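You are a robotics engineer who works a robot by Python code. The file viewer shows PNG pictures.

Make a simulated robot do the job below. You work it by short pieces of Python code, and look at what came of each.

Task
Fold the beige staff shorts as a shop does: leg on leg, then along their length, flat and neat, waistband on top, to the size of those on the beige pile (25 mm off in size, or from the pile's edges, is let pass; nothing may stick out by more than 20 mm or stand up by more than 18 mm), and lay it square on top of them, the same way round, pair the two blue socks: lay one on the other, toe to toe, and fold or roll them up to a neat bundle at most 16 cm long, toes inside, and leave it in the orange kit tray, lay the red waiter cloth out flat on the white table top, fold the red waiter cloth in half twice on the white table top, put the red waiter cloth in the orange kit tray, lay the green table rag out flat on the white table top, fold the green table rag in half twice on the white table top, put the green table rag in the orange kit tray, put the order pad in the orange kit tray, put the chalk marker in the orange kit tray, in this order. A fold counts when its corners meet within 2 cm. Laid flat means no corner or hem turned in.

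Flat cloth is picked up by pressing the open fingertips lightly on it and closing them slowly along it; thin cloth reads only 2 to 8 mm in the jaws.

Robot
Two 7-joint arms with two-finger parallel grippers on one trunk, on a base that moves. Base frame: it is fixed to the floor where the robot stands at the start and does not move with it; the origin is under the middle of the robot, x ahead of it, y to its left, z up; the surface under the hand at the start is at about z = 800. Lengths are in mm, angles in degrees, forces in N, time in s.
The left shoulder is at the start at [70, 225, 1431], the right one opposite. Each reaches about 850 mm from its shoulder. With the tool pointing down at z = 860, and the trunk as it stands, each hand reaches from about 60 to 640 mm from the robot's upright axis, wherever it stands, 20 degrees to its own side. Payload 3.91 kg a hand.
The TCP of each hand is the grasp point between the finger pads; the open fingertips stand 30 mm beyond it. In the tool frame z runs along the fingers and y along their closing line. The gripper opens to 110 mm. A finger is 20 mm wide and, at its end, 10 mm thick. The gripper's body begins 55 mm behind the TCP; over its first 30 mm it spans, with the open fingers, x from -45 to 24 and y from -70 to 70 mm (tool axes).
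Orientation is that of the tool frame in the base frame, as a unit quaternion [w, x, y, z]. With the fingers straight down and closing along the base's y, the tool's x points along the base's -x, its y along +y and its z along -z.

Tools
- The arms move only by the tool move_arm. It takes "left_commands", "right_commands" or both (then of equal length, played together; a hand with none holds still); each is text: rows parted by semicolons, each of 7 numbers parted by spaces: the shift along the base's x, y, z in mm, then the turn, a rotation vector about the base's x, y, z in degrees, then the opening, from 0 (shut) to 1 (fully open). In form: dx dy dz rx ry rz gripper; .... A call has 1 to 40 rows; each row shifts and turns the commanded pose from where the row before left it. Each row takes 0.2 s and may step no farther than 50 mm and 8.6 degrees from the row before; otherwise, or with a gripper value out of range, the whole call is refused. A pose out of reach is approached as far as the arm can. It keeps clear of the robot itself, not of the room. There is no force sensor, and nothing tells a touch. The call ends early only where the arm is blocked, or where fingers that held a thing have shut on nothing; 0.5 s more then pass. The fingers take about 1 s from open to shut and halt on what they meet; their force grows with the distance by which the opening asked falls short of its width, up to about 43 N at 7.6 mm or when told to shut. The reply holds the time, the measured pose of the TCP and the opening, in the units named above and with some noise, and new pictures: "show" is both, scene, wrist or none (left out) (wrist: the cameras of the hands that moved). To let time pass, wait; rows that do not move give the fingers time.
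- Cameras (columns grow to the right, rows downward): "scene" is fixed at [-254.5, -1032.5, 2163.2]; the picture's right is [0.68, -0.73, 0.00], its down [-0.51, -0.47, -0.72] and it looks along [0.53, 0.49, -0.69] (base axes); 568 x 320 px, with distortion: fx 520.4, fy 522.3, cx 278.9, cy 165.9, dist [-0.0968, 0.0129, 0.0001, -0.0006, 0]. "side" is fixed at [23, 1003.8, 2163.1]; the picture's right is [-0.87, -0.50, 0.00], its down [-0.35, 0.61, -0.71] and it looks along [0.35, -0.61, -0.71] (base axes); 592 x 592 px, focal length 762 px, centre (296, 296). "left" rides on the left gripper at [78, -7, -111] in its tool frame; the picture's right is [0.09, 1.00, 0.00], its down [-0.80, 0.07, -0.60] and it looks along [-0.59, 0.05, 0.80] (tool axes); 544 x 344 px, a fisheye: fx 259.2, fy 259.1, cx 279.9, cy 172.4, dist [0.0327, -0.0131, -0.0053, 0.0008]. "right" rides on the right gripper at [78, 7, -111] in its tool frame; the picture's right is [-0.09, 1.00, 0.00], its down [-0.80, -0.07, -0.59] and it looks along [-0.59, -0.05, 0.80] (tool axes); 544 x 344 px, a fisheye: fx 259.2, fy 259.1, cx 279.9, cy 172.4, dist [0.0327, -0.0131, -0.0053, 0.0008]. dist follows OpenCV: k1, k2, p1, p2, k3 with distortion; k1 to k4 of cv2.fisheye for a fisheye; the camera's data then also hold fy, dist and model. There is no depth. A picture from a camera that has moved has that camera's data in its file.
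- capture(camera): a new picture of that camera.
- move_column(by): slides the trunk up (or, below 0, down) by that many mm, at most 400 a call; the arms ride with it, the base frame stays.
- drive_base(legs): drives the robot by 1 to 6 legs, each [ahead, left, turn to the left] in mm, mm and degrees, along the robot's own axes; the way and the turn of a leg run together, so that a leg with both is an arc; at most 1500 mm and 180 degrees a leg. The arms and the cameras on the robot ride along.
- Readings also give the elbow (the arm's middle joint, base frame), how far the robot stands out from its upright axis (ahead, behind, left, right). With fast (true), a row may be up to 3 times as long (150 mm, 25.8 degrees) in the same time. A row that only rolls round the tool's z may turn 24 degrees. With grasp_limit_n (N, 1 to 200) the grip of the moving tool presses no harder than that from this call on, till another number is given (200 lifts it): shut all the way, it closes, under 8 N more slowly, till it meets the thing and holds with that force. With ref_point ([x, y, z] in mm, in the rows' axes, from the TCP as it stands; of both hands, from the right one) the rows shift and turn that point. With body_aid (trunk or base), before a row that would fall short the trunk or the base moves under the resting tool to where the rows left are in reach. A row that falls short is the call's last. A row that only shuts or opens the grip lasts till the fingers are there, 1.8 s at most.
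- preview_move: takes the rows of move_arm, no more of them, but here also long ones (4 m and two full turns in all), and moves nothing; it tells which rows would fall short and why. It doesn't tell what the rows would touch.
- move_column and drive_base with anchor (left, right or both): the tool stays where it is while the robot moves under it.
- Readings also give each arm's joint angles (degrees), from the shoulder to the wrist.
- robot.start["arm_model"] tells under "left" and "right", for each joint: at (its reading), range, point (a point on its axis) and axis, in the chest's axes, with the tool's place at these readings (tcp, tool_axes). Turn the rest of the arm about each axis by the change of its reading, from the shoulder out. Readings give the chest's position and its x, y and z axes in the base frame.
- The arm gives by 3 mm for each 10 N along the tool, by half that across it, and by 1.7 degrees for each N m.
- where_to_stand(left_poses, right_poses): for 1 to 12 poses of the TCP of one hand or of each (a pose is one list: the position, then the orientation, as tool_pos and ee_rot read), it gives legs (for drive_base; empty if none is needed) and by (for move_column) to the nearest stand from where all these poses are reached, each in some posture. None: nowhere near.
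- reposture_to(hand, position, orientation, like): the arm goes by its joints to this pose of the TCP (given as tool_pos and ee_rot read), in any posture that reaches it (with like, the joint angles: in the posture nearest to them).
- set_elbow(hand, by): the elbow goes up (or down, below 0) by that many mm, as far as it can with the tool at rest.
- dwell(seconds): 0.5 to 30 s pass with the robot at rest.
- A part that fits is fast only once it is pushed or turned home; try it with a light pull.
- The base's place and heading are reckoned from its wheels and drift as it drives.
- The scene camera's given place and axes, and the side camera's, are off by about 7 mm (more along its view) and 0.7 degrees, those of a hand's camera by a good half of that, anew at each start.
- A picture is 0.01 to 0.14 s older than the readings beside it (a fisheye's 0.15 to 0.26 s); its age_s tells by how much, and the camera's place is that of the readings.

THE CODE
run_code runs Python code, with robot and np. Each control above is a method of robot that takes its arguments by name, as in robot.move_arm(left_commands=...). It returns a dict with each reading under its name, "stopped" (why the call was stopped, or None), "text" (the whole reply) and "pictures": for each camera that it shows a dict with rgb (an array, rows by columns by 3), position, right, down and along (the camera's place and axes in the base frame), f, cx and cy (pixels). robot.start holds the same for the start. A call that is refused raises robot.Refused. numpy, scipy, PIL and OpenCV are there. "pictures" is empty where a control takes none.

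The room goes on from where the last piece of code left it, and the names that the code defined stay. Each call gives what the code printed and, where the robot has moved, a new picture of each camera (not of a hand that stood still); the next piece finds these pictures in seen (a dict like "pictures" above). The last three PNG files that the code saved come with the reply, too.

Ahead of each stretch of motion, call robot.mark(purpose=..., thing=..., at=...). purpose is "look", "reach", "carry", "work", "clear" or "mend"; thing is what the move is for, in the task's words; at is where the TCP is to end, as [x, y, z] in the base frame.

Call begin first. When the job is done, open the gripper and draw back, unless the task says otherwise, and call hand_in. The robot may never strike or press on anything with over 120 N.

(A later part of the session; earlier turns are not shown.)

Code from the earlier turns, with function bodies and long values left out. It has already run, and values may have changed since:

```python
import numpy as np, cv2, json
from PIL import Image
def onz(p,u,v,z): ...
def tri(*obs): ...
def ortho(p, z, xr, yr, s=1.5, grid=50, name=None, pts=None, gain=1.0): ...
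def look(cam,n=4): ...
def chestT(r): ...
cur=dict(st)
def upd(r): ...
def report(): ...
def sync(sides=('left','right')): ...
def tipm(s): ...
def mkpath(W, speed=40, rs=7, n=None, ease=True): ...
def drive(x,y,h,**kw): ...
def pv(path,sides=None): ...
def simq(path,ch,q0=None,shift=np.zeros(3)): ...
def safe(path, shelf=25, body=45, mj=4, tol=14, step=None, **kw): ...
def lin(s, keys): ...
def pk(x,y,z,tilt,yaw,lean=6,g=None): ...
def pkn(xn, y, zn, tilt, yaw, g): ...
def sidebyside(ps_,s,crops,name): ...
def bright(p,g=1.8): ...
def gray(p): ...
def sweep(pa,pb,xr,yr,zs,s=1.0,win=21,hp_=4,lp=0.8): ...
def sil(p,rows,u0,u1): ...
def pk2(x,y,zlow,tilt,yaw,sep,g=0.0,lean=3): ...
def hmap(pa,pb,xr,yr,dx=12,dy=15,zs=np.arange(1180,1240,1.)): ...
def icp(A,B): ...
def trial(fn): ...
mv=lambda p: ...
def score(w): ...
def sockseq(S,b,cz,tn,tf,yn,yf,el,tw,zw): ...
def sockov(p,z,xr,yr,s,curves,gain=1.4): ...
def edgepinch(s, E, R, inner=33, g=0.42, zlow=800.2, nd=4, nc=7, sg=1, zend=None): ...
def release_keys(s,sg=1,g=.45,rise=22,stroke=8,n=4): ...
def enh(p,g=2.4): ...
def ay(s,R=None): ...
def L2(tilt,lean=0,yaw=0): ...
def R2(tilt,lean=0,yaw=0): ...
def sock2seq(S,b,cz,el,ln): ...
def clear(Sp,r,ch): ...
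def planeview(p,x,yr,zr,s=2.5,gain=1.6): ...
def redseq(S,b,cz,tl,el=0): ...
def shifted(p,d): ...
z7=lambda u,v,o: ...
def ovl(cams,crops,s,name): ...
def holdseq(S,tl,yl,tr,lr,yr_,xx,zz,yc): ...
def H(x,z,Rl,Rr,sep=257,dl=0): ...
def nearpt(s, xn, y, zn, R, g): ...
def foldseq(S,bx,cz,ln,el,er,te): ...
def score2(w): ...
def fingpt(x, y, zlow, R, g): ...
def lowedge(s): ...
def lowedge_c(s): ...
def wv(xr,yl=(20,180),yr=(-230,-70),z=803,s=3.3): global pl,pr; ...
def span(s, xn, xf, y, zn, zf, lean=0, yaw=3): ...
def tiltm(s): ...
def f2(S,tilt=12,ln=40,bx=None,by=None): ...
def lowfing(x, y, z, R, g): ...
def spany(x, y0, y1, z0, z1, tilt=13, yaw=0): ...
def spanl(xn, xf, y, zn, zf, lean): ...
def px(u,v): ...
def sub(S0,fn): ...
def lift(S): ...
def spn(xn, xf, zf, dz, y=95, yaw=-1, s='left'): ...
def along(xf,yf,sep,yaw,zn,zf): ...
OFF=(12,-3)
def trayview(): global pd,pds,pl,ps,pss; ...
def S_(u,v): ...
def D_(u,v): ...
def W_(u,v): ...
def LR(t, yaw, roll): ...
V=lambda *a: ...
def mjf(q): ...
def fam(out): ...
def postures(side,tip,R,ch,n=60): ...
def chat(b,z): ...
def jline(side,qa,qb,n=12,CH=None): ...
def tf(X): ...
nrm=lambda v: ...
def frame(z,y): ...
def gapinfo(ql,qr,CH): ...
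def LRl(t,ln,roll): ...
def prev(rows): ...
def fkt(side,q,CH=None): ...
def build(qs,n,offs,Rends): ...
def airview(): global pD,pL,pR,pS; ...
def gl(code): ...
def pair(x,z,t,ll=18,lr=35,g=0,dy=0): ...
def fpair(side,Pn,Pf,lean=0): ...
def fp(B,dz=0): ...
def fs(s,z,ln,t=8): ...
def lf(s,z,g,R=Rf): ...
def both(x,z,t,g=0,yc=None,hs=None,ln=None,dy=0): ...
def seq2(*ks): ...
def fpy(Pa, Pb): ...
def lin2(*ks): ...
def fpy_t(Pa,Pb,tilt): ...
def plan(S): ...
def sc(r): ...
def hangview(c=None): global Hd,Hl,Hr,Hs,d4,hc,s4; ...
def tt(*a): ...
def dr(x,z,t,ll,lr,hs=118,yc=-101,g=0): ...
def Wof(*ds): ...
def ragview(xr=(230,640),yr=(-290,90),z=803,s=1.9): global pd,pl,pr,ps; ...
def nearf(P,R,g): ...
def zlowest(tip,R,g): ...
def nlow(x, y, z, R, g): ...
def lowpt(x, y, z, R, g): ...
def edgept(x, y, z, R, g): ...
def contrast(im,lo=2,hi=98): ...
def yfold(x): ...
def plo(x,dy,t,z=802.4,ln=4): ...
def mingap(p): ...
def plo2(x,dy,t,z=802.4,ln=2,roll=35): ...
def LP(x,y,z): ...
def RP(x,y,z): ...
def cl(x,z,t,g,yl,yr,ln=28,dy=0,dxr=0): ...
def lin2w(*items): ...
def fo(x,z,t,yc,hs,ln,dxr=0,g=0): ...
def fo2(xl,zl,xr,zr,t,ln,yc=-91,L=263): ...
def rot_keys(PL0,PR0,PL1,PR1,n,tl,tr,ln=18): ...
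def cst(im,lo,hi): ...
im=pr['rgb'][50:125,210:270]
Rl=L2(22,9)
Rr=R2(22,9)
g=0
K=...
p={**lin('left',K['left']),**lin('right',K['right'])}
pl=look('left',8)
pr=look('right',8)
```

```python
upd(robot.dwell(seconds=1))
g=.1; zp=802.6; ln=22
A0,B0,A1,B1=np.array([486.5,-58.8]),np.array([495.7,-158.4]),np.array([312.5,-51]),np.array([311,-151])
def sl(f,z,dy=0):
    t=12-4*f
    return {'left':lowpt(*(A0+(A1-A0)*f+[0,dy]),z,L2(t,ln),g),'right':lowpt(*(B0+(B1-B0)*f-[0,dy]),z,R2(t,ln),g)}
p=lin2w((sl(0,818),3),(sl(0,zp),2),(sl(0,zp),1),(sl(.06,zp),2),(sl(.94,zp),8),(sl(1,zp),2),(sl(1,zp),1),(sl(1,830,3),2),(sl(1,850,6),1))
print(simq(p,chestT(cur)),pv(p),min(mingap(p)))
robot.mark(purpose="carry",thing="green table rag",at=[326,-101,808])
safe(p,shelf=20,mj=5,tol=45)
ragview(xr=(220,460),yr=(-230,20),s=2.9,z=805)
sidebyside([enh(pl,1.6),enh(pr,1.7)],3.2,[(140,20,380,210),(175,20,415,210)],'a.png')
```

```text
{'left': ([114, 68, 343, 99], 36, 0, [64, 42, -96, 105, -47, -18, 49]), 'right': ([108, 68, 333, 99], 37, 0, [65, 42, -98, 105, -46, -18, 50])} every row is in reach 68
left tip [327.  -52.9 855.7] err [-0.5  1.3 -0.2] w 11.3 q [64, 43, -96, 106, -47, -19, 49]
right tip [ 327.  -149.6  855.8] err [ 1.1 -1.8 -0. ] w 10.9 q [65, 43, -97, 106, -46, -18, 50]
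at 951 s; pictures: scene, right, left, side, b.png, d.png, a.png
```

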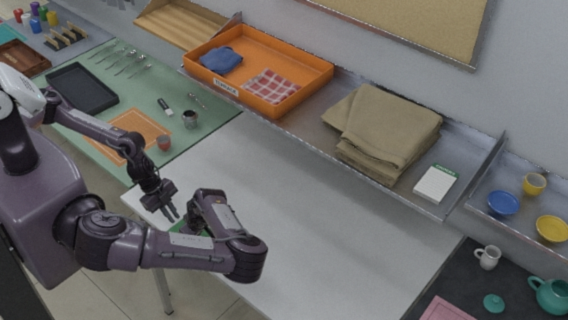

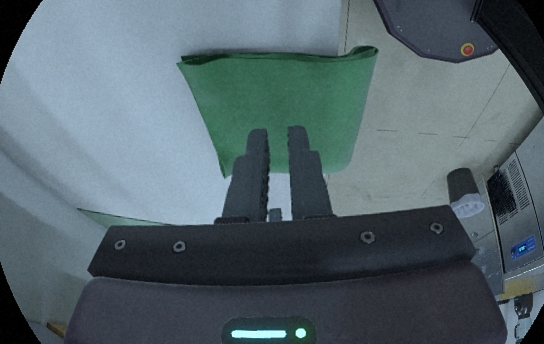

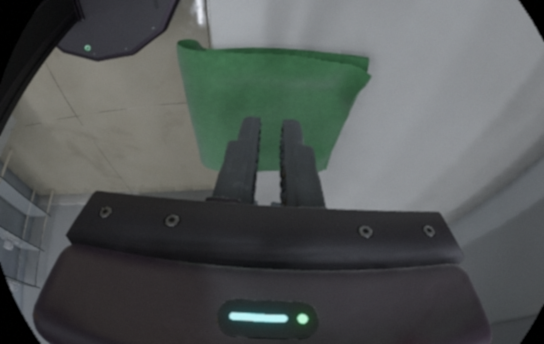

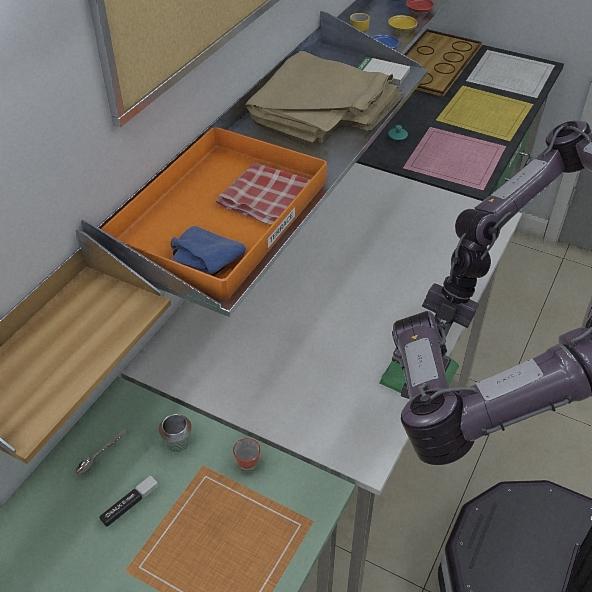

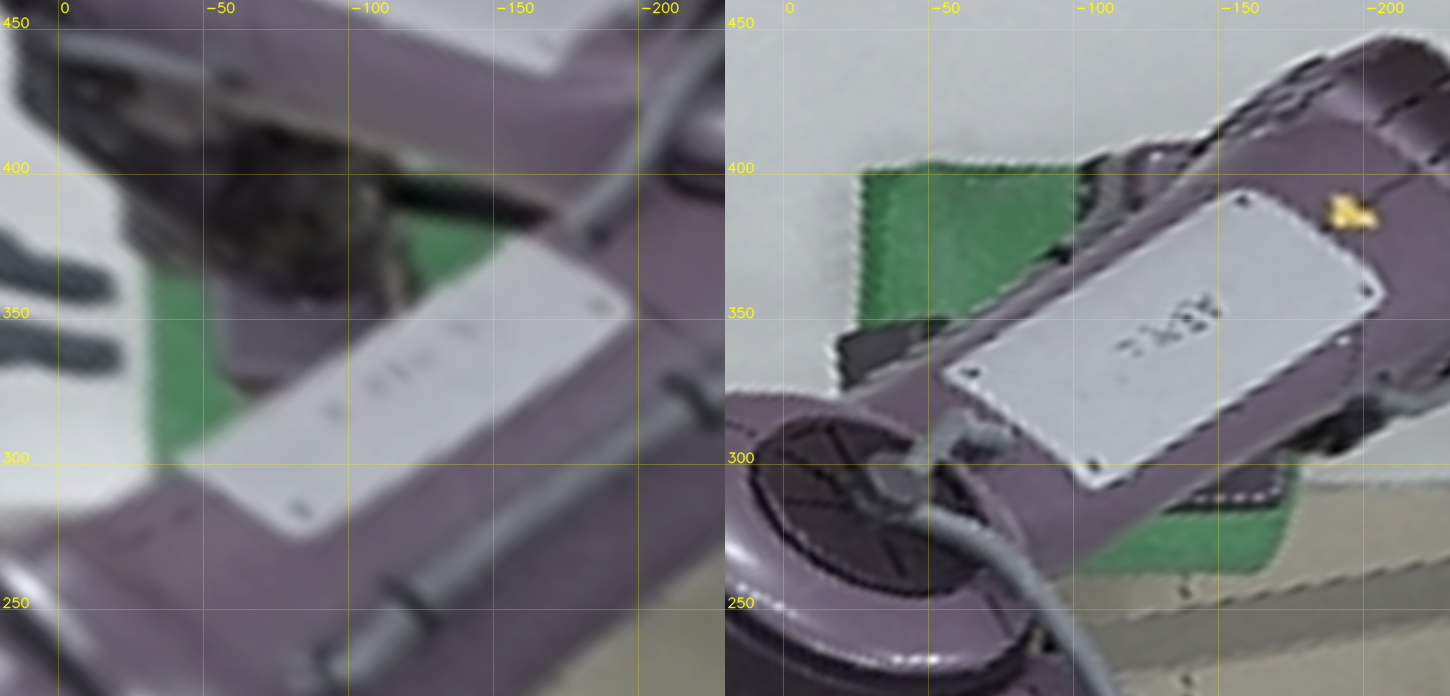

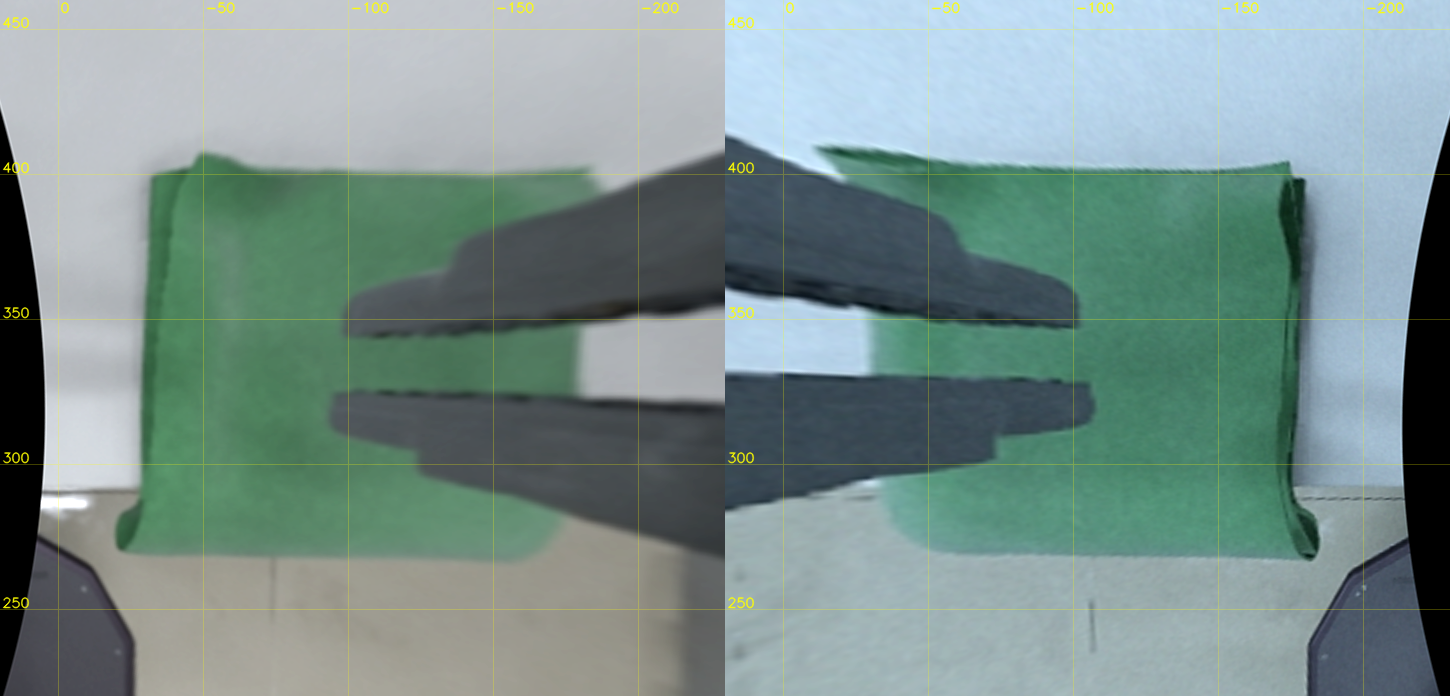

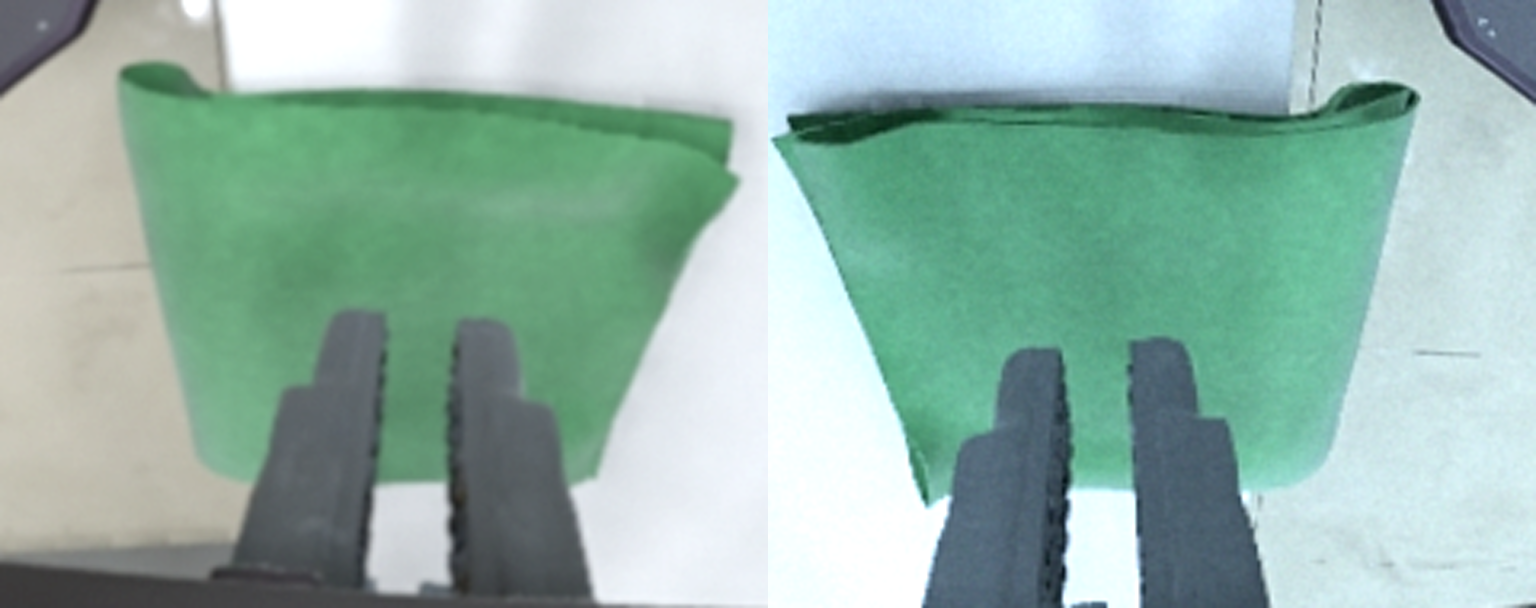

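```python
yl,yr=-46,-158
W=Wof(cl(268,850,36,.38,yl,yr,26,6),cl(237,798,57,.56,yl,yr,28,20),cl(245,765,67,.64,yl,yr,28,19),cl(284,762,67,.64,yl,yr,dxr=-1.6))
p=mkpath(W,[32,28,20,14],7); print(len(p['left'][0]),simq(p,chestT(cur)),pv(p),min(mingap(p)))
robot.mark(purpose="reach",thing="green table rag",at=[298,-102,794])
safe(p,shelf=20,mj=-3,tol=45)
pl=look('left',5); pr=look('right',5)
sidebyside([enh(pl,1.5),enh(pr,1.5)],4,[(180,50,370,220),(185,50,375,220)],'a.png')
```

```text
14 {'left': ([262, 37, 520, 99], 17, 0, [31, 37, -119, 89, 62, -16, -29]), 'right': ([263, 39, 521, 99], 16, 0, [31, 37, -120, 89, 63, -16, -28])} every row is in reach 86
left tip [297.6 -45.2 794. ] err [-0.1  0.9 -0.5] w 70.3 q [30, 38, -118, 89, 61, -15, -29]
right tip [ 297.5 -159.4  794.7] err [ 1.3 -1.2  0.4] w 69.9 q [29, 38, -117, 90, 61, -15, -30]
at 954 s; pictures: scene, right, left, side, a.png
```

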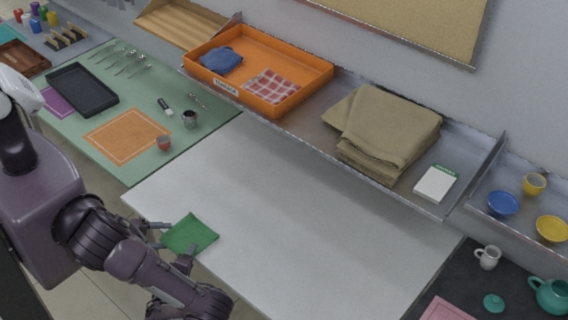

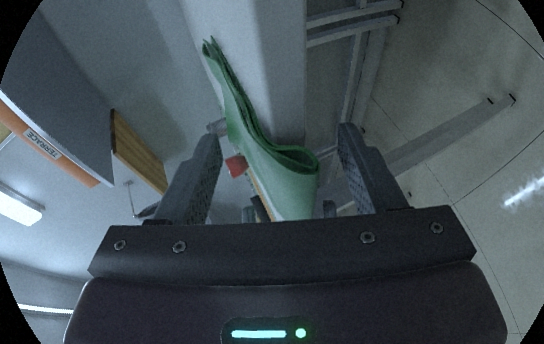

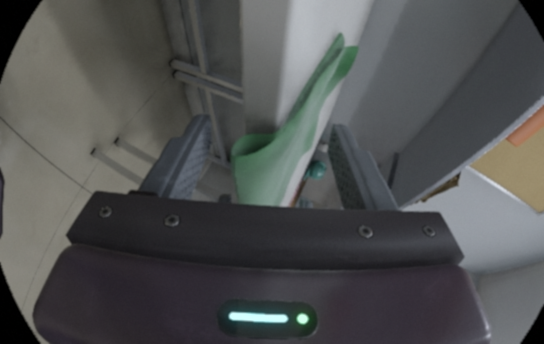

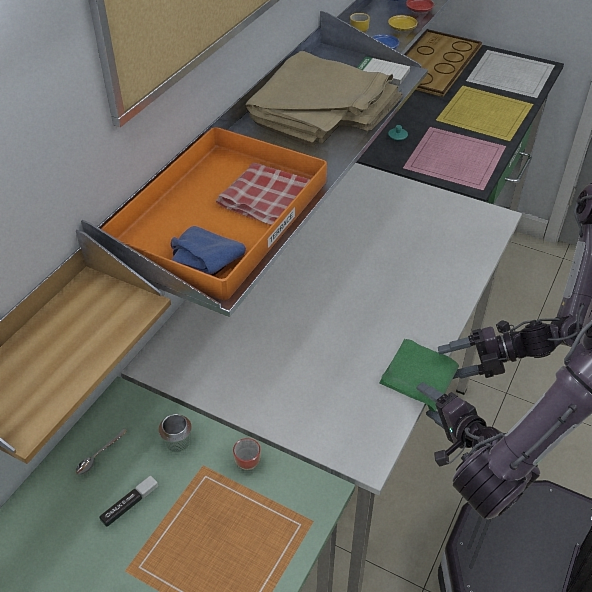

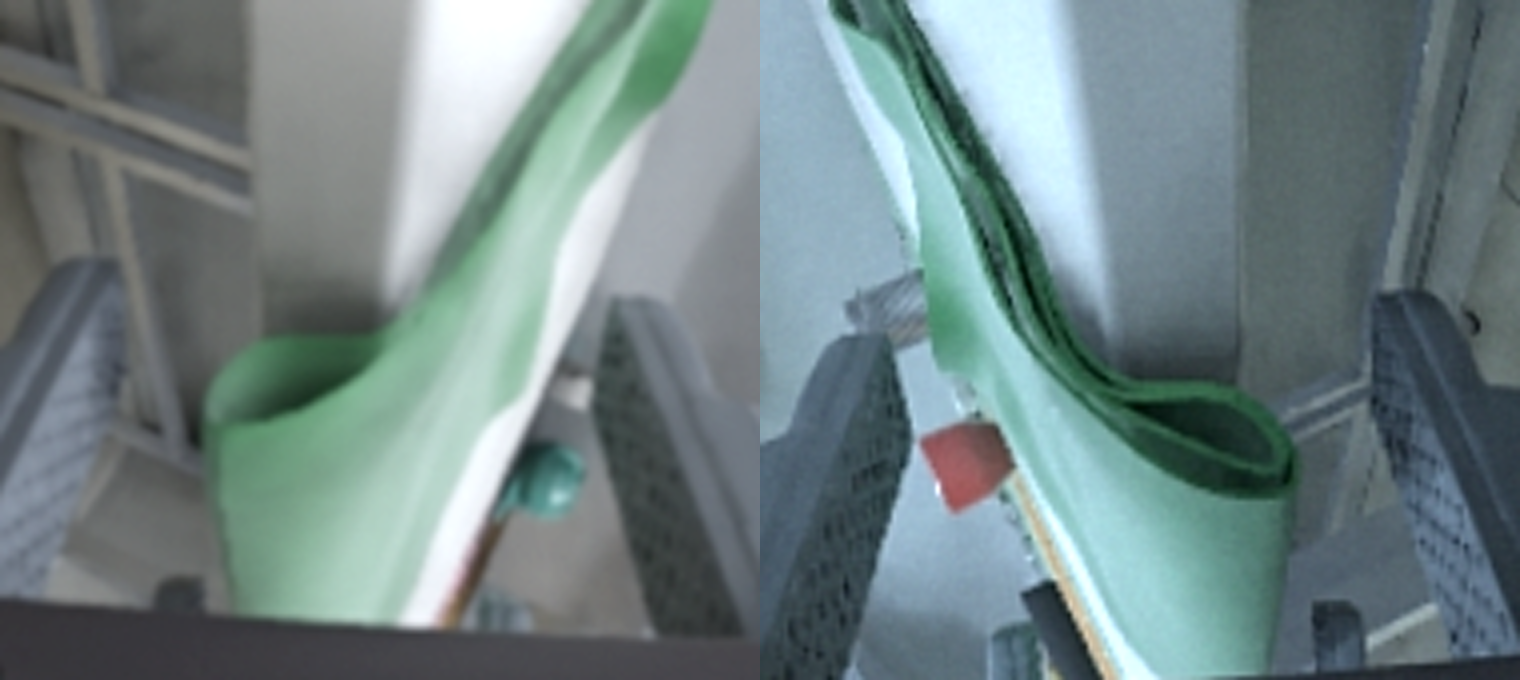

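```python
p=lin2w((cl(284,779,67,.46,yl,yr,dxr=-1.5),2),(cl(279,792,68,.3,yl,yr,dxr=-1.5),2),(cl(276,801,69,.14,yl,yr,dxr=-1.5),2),(cl(278,804,69,0,yl,yr,dxr=-1.5),3),(cl(278,804,69,0,yl,yr,dxr=-1.5),2))
robot.mark(purpose="reach",thing="green table rag",at=[278,-102,804])
safe(p,shelf=20,mj=-3,tol=45)
pl=look('left',5); pr=look('right',5)
sidebyside([enh(pl,1.7),enh(pr,1.7)],4.4,[(200,20,370,200),(180,20,350,200)],'a.png')
ps=look('scene',8); pd=look('side',8)
Image.fromarray(np.hstack([ortho(shifted(q,OFF),805,(220,460),(-230,20),2.9,50,gain=1.25) for q in (ps,pd)])).save('b.png')
Image.fromarray(np.hstack([ortho(shifted(q,OFF),1176,(600,940),(-240,240),1.6,50,gain=1.15) for q in (ps,pd)])).save('d.png')
```

```text
left tip [277.9 -45.5 803.6] err [ 0.   0.6 -0.4] w 4.0 q [29, 38, -120, 91, 66, -14, -33]
right tip [ 277.4 -159.   804.1] err [ 0.8 -0.8  0.1] w 6.7 q [26, 38, -117, 91, 66, -14, -34]
at 956 s; pictures: scene, right, left, side, a.png, b.png, d.png
```

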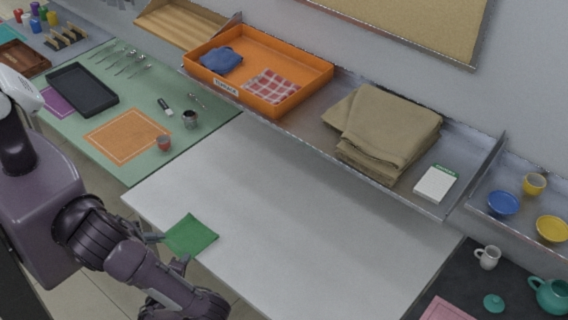

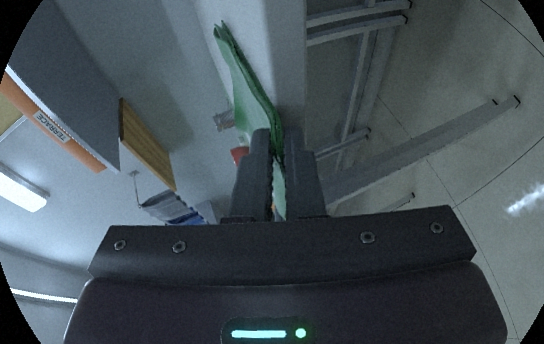

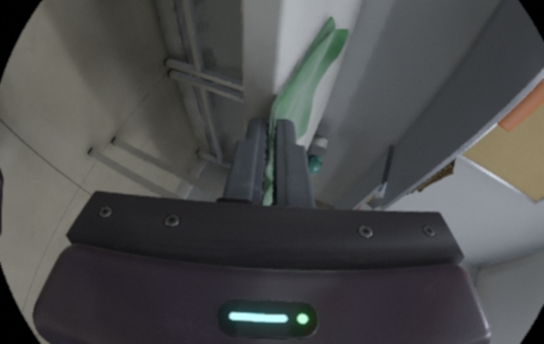

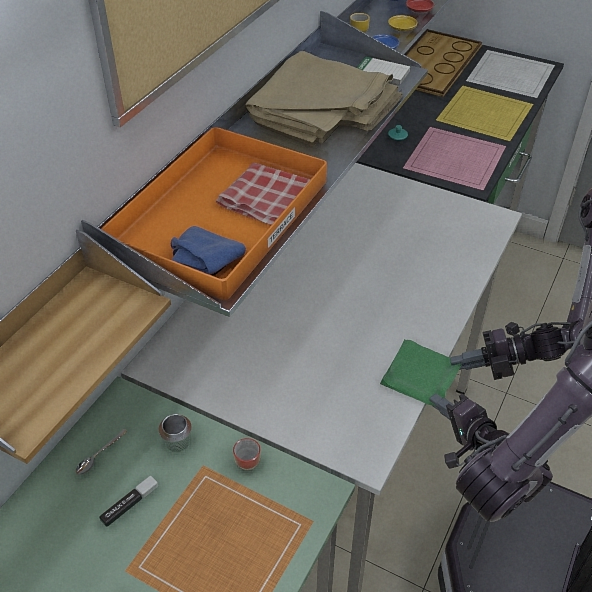

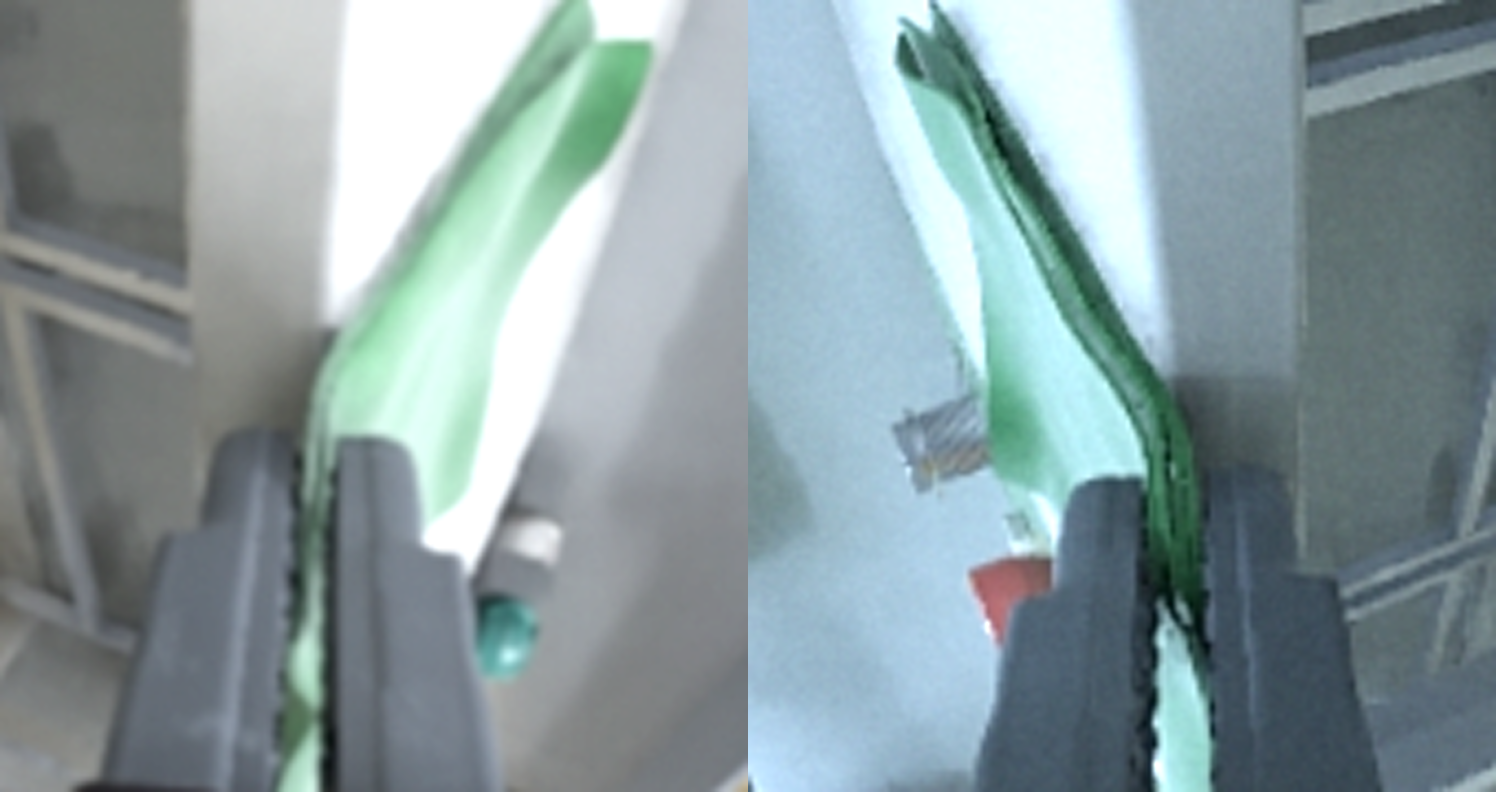

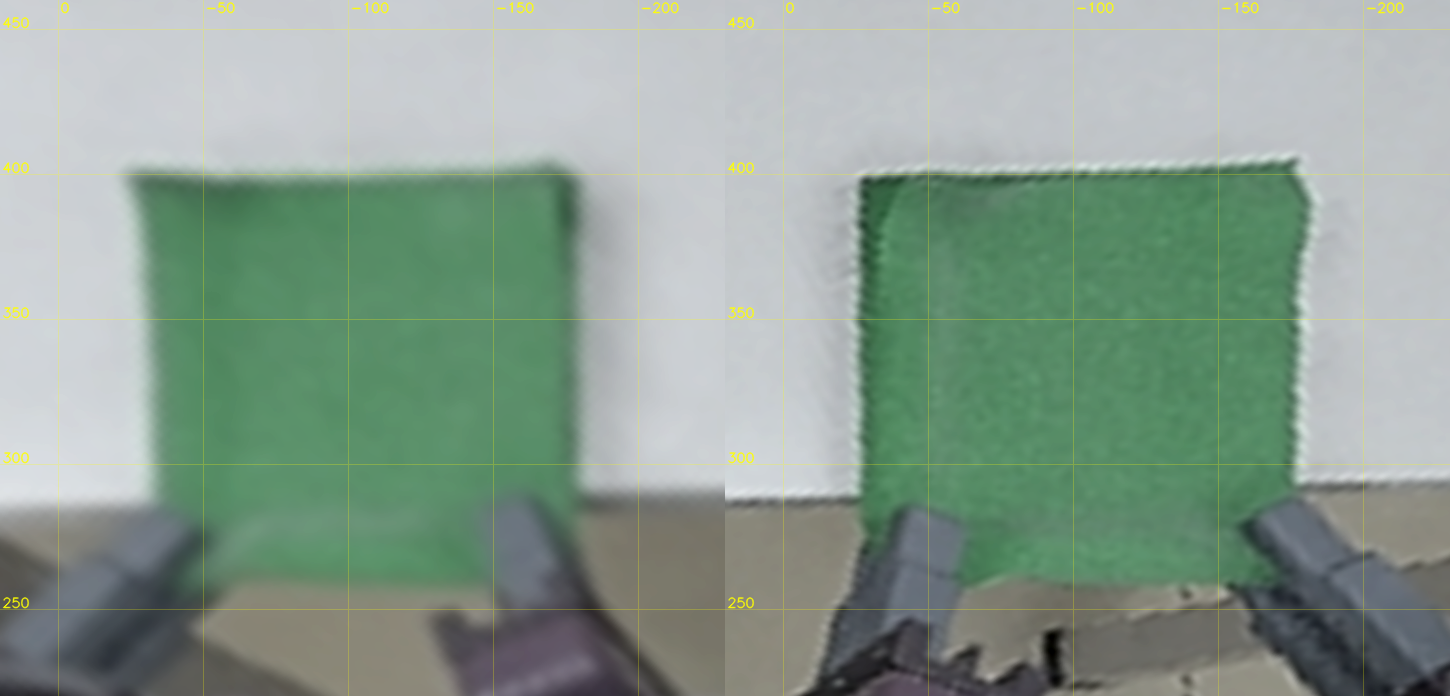

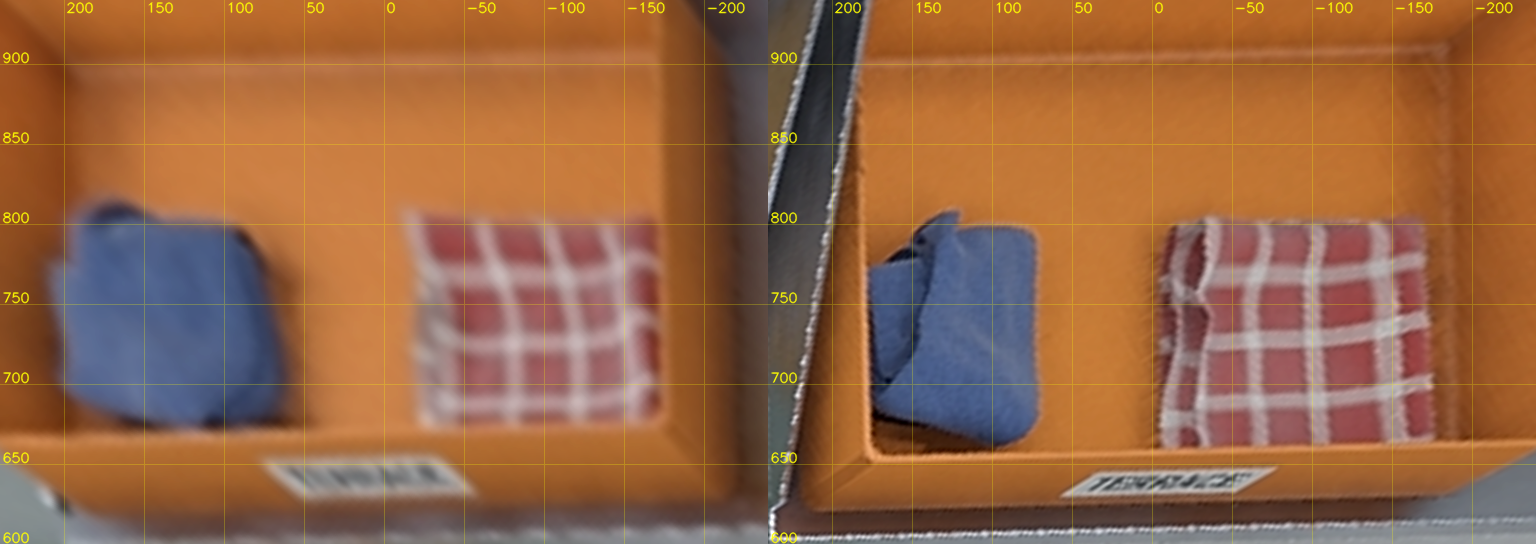

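```python
YC=-102; HS=56; YW=26
for bx,tend in [(85,19),(60,28),(40,35),(20,38)]:
    def fn(S):
        S.arms(Wof(both(284,835,64),both(322,905,46),both(360,1020,36),both(430,1200,34)),'lift')
        S.col(120)
        S.arms(Wof(both(560,1368,28)),'up')
        S.drive(bx,-102,0)
        S.arms(Wof(both(790,1340,26),both(812,1300,26),both(790,1291,26),both(760,1261,(26+tend)/2),both(722,1223,tend),both(686,1190,tend)),'lay')
    w,log=trial(fn); print(bx,tend,w)
    for l in log: print('   ',l[0],{s:(v[0],v[1]) for s,v in l[1].items()},l[2])
```

```text
85 19 {'shelf': 25, 'table': 69, 'body': 99, 'mj': 9, 'err': 0, 'gap': 105}
    lift {'left': ([198, 69, 458, 99], 13), 'right': ([198, 70, 458, 99], 12)} 105
    col {'left': ([206, 99, 460, 99], 15), 'right': ([203, 99, 459, 99], 14)} 105
    up {'left': ([217, 99, 316, 99], 11), 'right': ([217, 99, 316, 99], 9)} 112
    drive {'left': ([185, 99, 135, 99], 11), 'right': ([187, 99, 136, 99], 10)} 112
    lay {'left': ([26, 99, 63, 99], 11), 'right': ([25, 99, 63, 99], 10)} 112
60 28 {'shelf': 18, 'table': 69, 'body': 99, 'mj': 9, 'err': 0, 'gap': 105}
    lift {'left': ([198, 69, 458, 99], 13), 'right': ([198, 70, 458, 99], 12)} 105
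    col {'left': ([206, 99, 460, 99], 15), 'right': ([203, 99, 459, 99], 14)} 105
    up {'left': ([217, 99, 316, 99], 11), 'right': ([217, 99, 316, 99], 9)} 112
    drive {'left': ([185, 99, 160, 99], 11), 'right': ([187, 99, 161, 99], 10)} 112
    lay {'left': ([18, 99, 60, 99], 11), 'right': ([18, 99, 60, 99], 10)} 109
40 35 {'shelf': 13, 'table': 69, 'body': 99, 'mj': 9, 'err': 0, 'gap': 105}
    lift {'left': ([198, 69, 458, 99], 13), 'right': ([198, 70, 458, 99], 12)} 105
    col {'left': ([206, 99, 460, 99], 15), 'right': ([203, 99, 459, 99], 14)} 105
    up {'left': ([217, 99, 316, 99], 11), 'right': ([217, 99, 316, 99], 9)} 112
    drive {'left': ([186, 99, 180, 99], 11), 'right': ([187, 99, 181, 99], 10)} 112
    lay {'left': ([13, 99, 60, 99], 11), 'right': ([13, 99, 60, 99], 10)} 116
20 38 {'shelf': 35, 'table': 69, 'body': 99, 'mj': 0, 'err': 99, 'gap': 105}
    lift {'left': ([198, 69, 458, 99], 13), 'right': ([198, 70, 458, 99], 12)} 105
    col {'left': ([206, 99, 460, 99], 15), 'right': ([203, 99, 459, 99], 14)} 105
    up {'left': ([217, 99, 316, 99], 11), 'right': ([217, 99, 316, 99], 9)} 112
    drive {'left': ([188, 99, 200, 99], 11), 'right': ([190, 99, 201, 99], 10)} 112
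    lay {'left': ([41, 99, 64, 99], 0), 'right': ([35, 99, 64, 99], 0)} 130
at 956 s; pictures: none, as the robot has not moved
```

```python
robot.mark(purpose="carry",thing="green table rag",at=[560,-102,1368])
p=mkpath(Wof(both(284,835,64),both(322,905,46),both(360,1020,36),both(430,1200,34)),[16,24,34,40],5.5)
print(len(p['left'][0]),simq(p,chestT(cur)),pv(p))
safe(p,shelf=20,mj=-3,tol=50)
print(cur['left_grip_width'],cur['right_grip_width'])
if min(cur['left_grip_width'],cur['right_grip_width'])>2:
    upd(robot.move_column(by=120)); sync()
    p=mkpath(Wof(both(560,1368,28)),32,5)
    print(len(p['left'][0]),simq(p,chestT(cur)),pv(p))
    safe(p,shelf=20,mj=-3,tol=50)
report()
pl=look('left',4); pr=look('right',4)
sidebyside([enh(pl,1.5),enh(pr,1.5)],3,[(150,0,400,200),(150,0,400,200)],'a.png')
```

```text
16 {'left': ([198, 63, 457, 99], 13, 0, [95, 49, -74, 118, -69, -8, 61]), 'right': ([198, 64, 457, 99], 13, 0, [93, 50, -72, 118, -70, -8, 60])} every row is in reach
left tip [ 429.9  -45.9 1199.9] err [-0.1  0.2 -0.2] w 3.8 q [96, 50, -74, 120, -69, -8, 62]
right tip [ 430.9 -159.1 1199.7] err [ 0.9 -0.9 -0.2] w 6.3 q [94, 50, -73, 120, -70, -8, 62]
3.8 6.3
6 {'left': ([217, 99, 316, 99], 11, 0, [104, 31, -79, 77, -72, 6, 43]), 'right': ([217, 99, 316, 99], 10, 0, [102, 32, -77, 77, -74, 5, 43])} every row is in reach
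left tip [ 558.7  -45.9 1369. ] err [-1.4  0.1  0.9] w 3.8 q [103, 32, -78, 79, -73, 5, 44]
right tip [ 558.4 -157.4 1369.3] err [-1.6  0.6  1.2] w 6.1 q [104, 33, -80, 80, -72, 6, 45]
left shelf,table,wall,body [222, 99, 322, 99] elbow [233.0, 268.0, 1501.0]
right shelf,table,wall,body [222, 99, 322, 99] elbow [232.0, -473.0, 1506.0]
arms 109
at 965 s; pictures: scene, right, left, side, a.png
```

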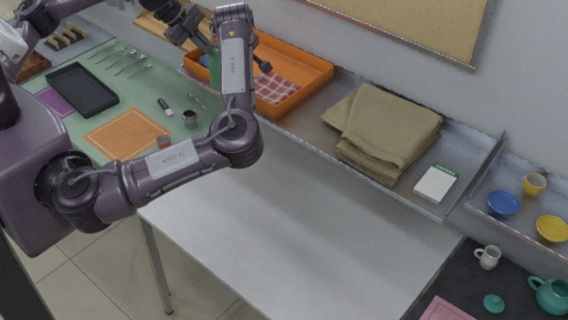

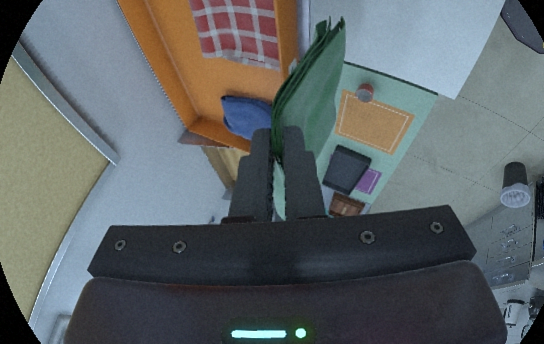

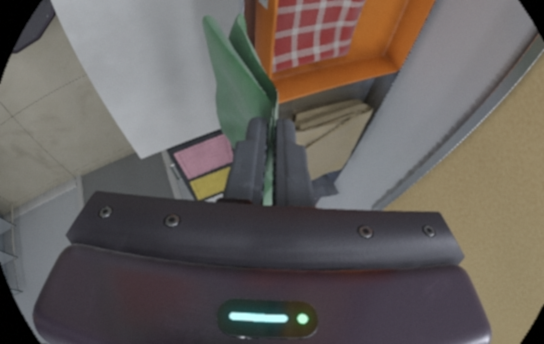

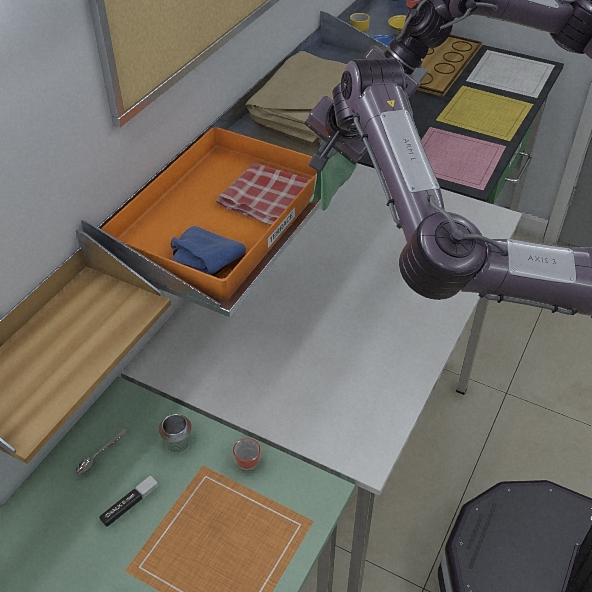

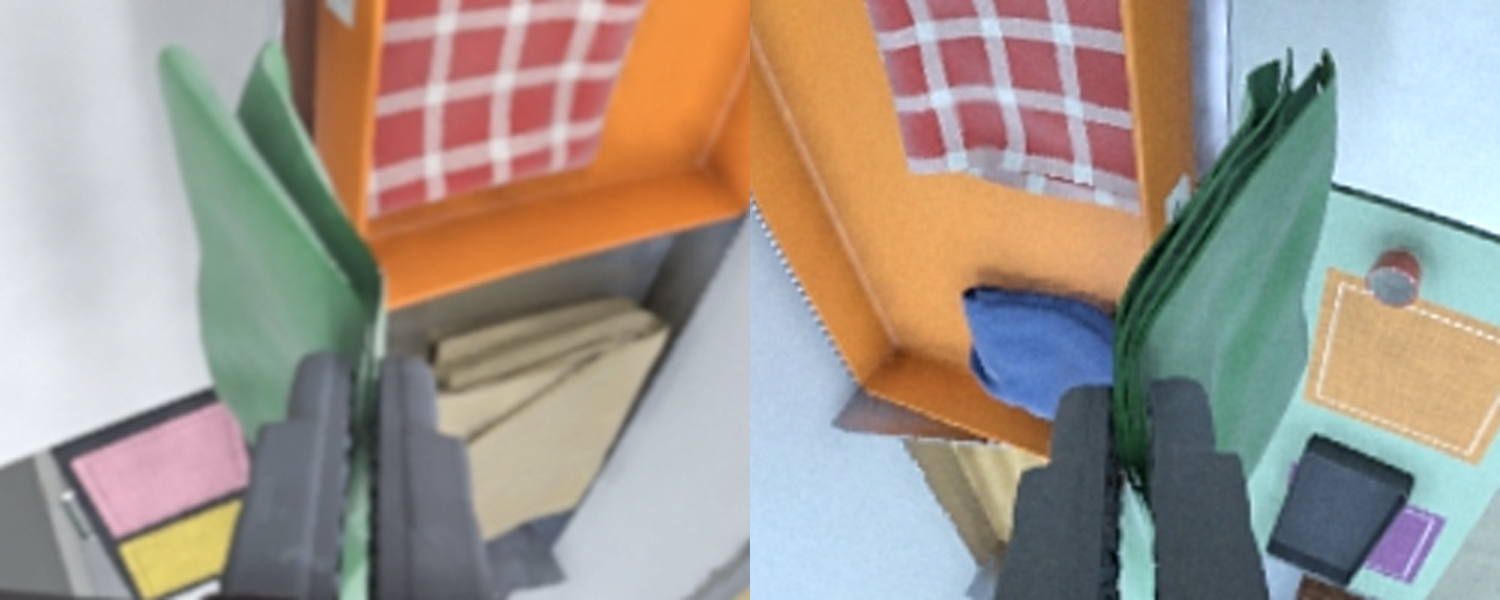

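```python
robot.mark(purpose="carry",thing="green table rag",at=[733,-102,1368])
drive(80,-102,0); report()
print(tipm('left'),tipm('right'),cur['robot x, y, heading'])
pl=look('left',6); pr=look('right',6)
sidebyside([enh(pl,1.4),enh(pr,1.4)],2.8,[(130,0,400,200),(150,0,420,200)],'a.png')
Image.fromarray(np.hstack([ortho(q,1176,(600,940),(-240,100),2.1,50,gain=1.15) for q in (pl,pr)])).save('d.png')
```

```text
left [724.3, -36.6, 1391.4] w 3.8 q [102.8, 32.4, -77.7, 79.2, -72.8, 5.2, 44.1]
right [723.4, -174.5, 1391.6] w 6.1 q [104.1, 32.8, -79.6, 79.6, -71.8, 6.3, 44.7]
base [80.5, -104.5, -0.4] chest [91.9, -102.9, 1438.1] t 968.0
left shelf,table,wall,body [191, 99, 144, 99] elbow [410.0, 266.0, 1501.0]
right shelf,table,wall,body [192, 99, 144, 99] elbow [406.0, -475.0, 1506.0]
arms 109
[ 736.9071361   -49.87133942 1367.63170874] [ 736.09384512 -161.3200015  1367.82703351] [80.5, -104.5, -0.4]
at 970 s; pictures: scene, right, left, side, a.png, d.png
```

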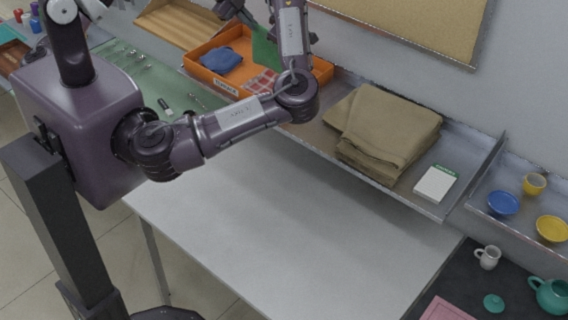

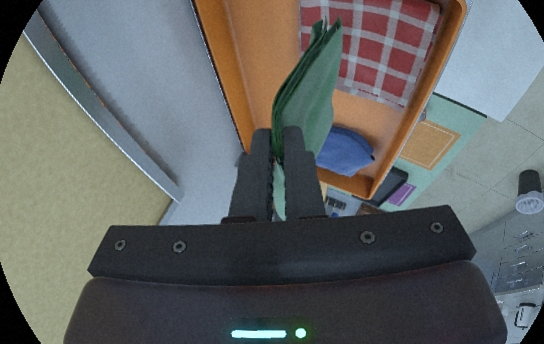

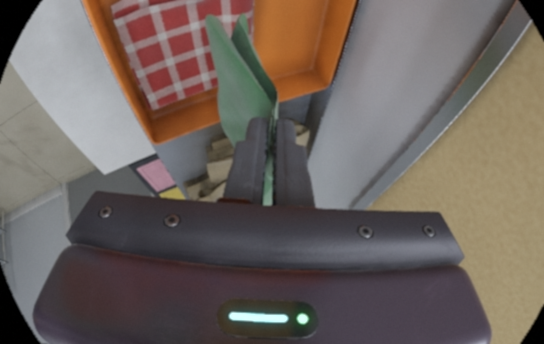

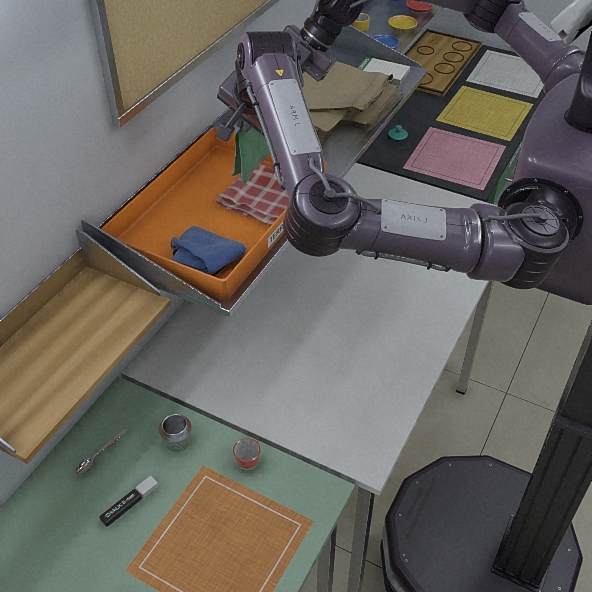

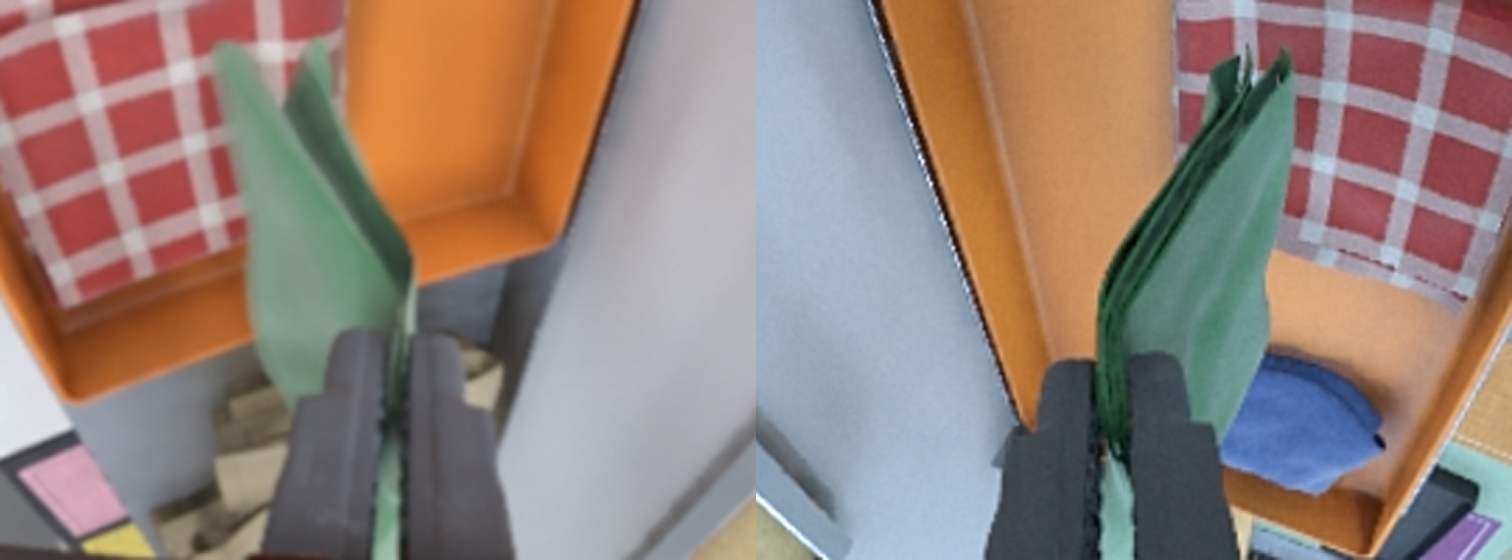

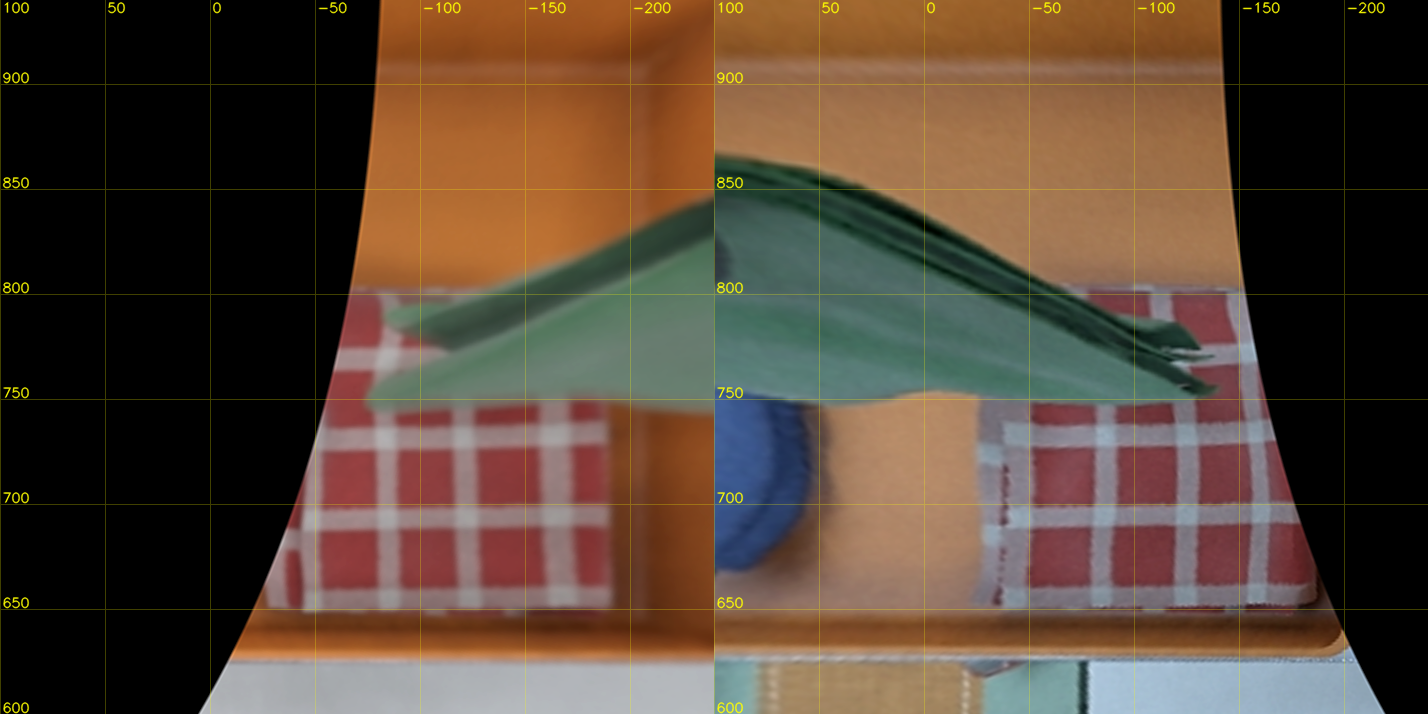

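```python
YC=-106.5; HS=55.7
p=mkpath(Wof(both(790,1345,25),both(808,1309,23),both(804,1297,23),both(785,1287,23),both(750,1256,24)),[24,18,10,12,18],4)
print(len(p['left'][0]),simq(p,chestT(cur)),pv(p))
robot.mark(purpose="carry",thing="green table rag",at=[750,-106,1256])
safe(p,shelf=15,mj=-3,tol=50); report()
pl=look('left',6); pr=look('right',6)
sidebyside([enh(pl,1.4),enh(pr,1.4)],2.8,[(130,0,400,200),(150,0,420,200)],'a.png')
Image.fromarray(np.hstack([ortho(q,1178,(620,900),(-240,30),2.6,50,gain=1.15) for q in (pl,pr)])).save('d.png')
```

```text
12 {'left': ([87, 99, 58, 99], 11, 0, [92, 31, -82, 75, -65, 3, 40]), 'right': ([84, 99, 58, 99], 12, 0, [93, 32, -84, 75, -64, 4, 40])} every row is in reach
left tip [ 747.9  -50.3 1257.8] err [-2.1  0.4  1.9] w 3.8 q [92, 32, -80, 77, -66, 2, 40]
right tip [ 747.6 -162.2 1256.8] err [-2.2  0.1  0.9] w 6.1 q [93, 32, -82, 77, -65, 3, 40]
left shelf,table,wall,body [89, 99, 124, 99] elbow [419.0, 262.0, 1450.0]
right shelf,table,wall,body [87, 99, 124, 99] elbow [416.0, -471.0, 1454.0]
arms 109
at 973 s; pictures: scene, right, left, side, a.png, d.png
```

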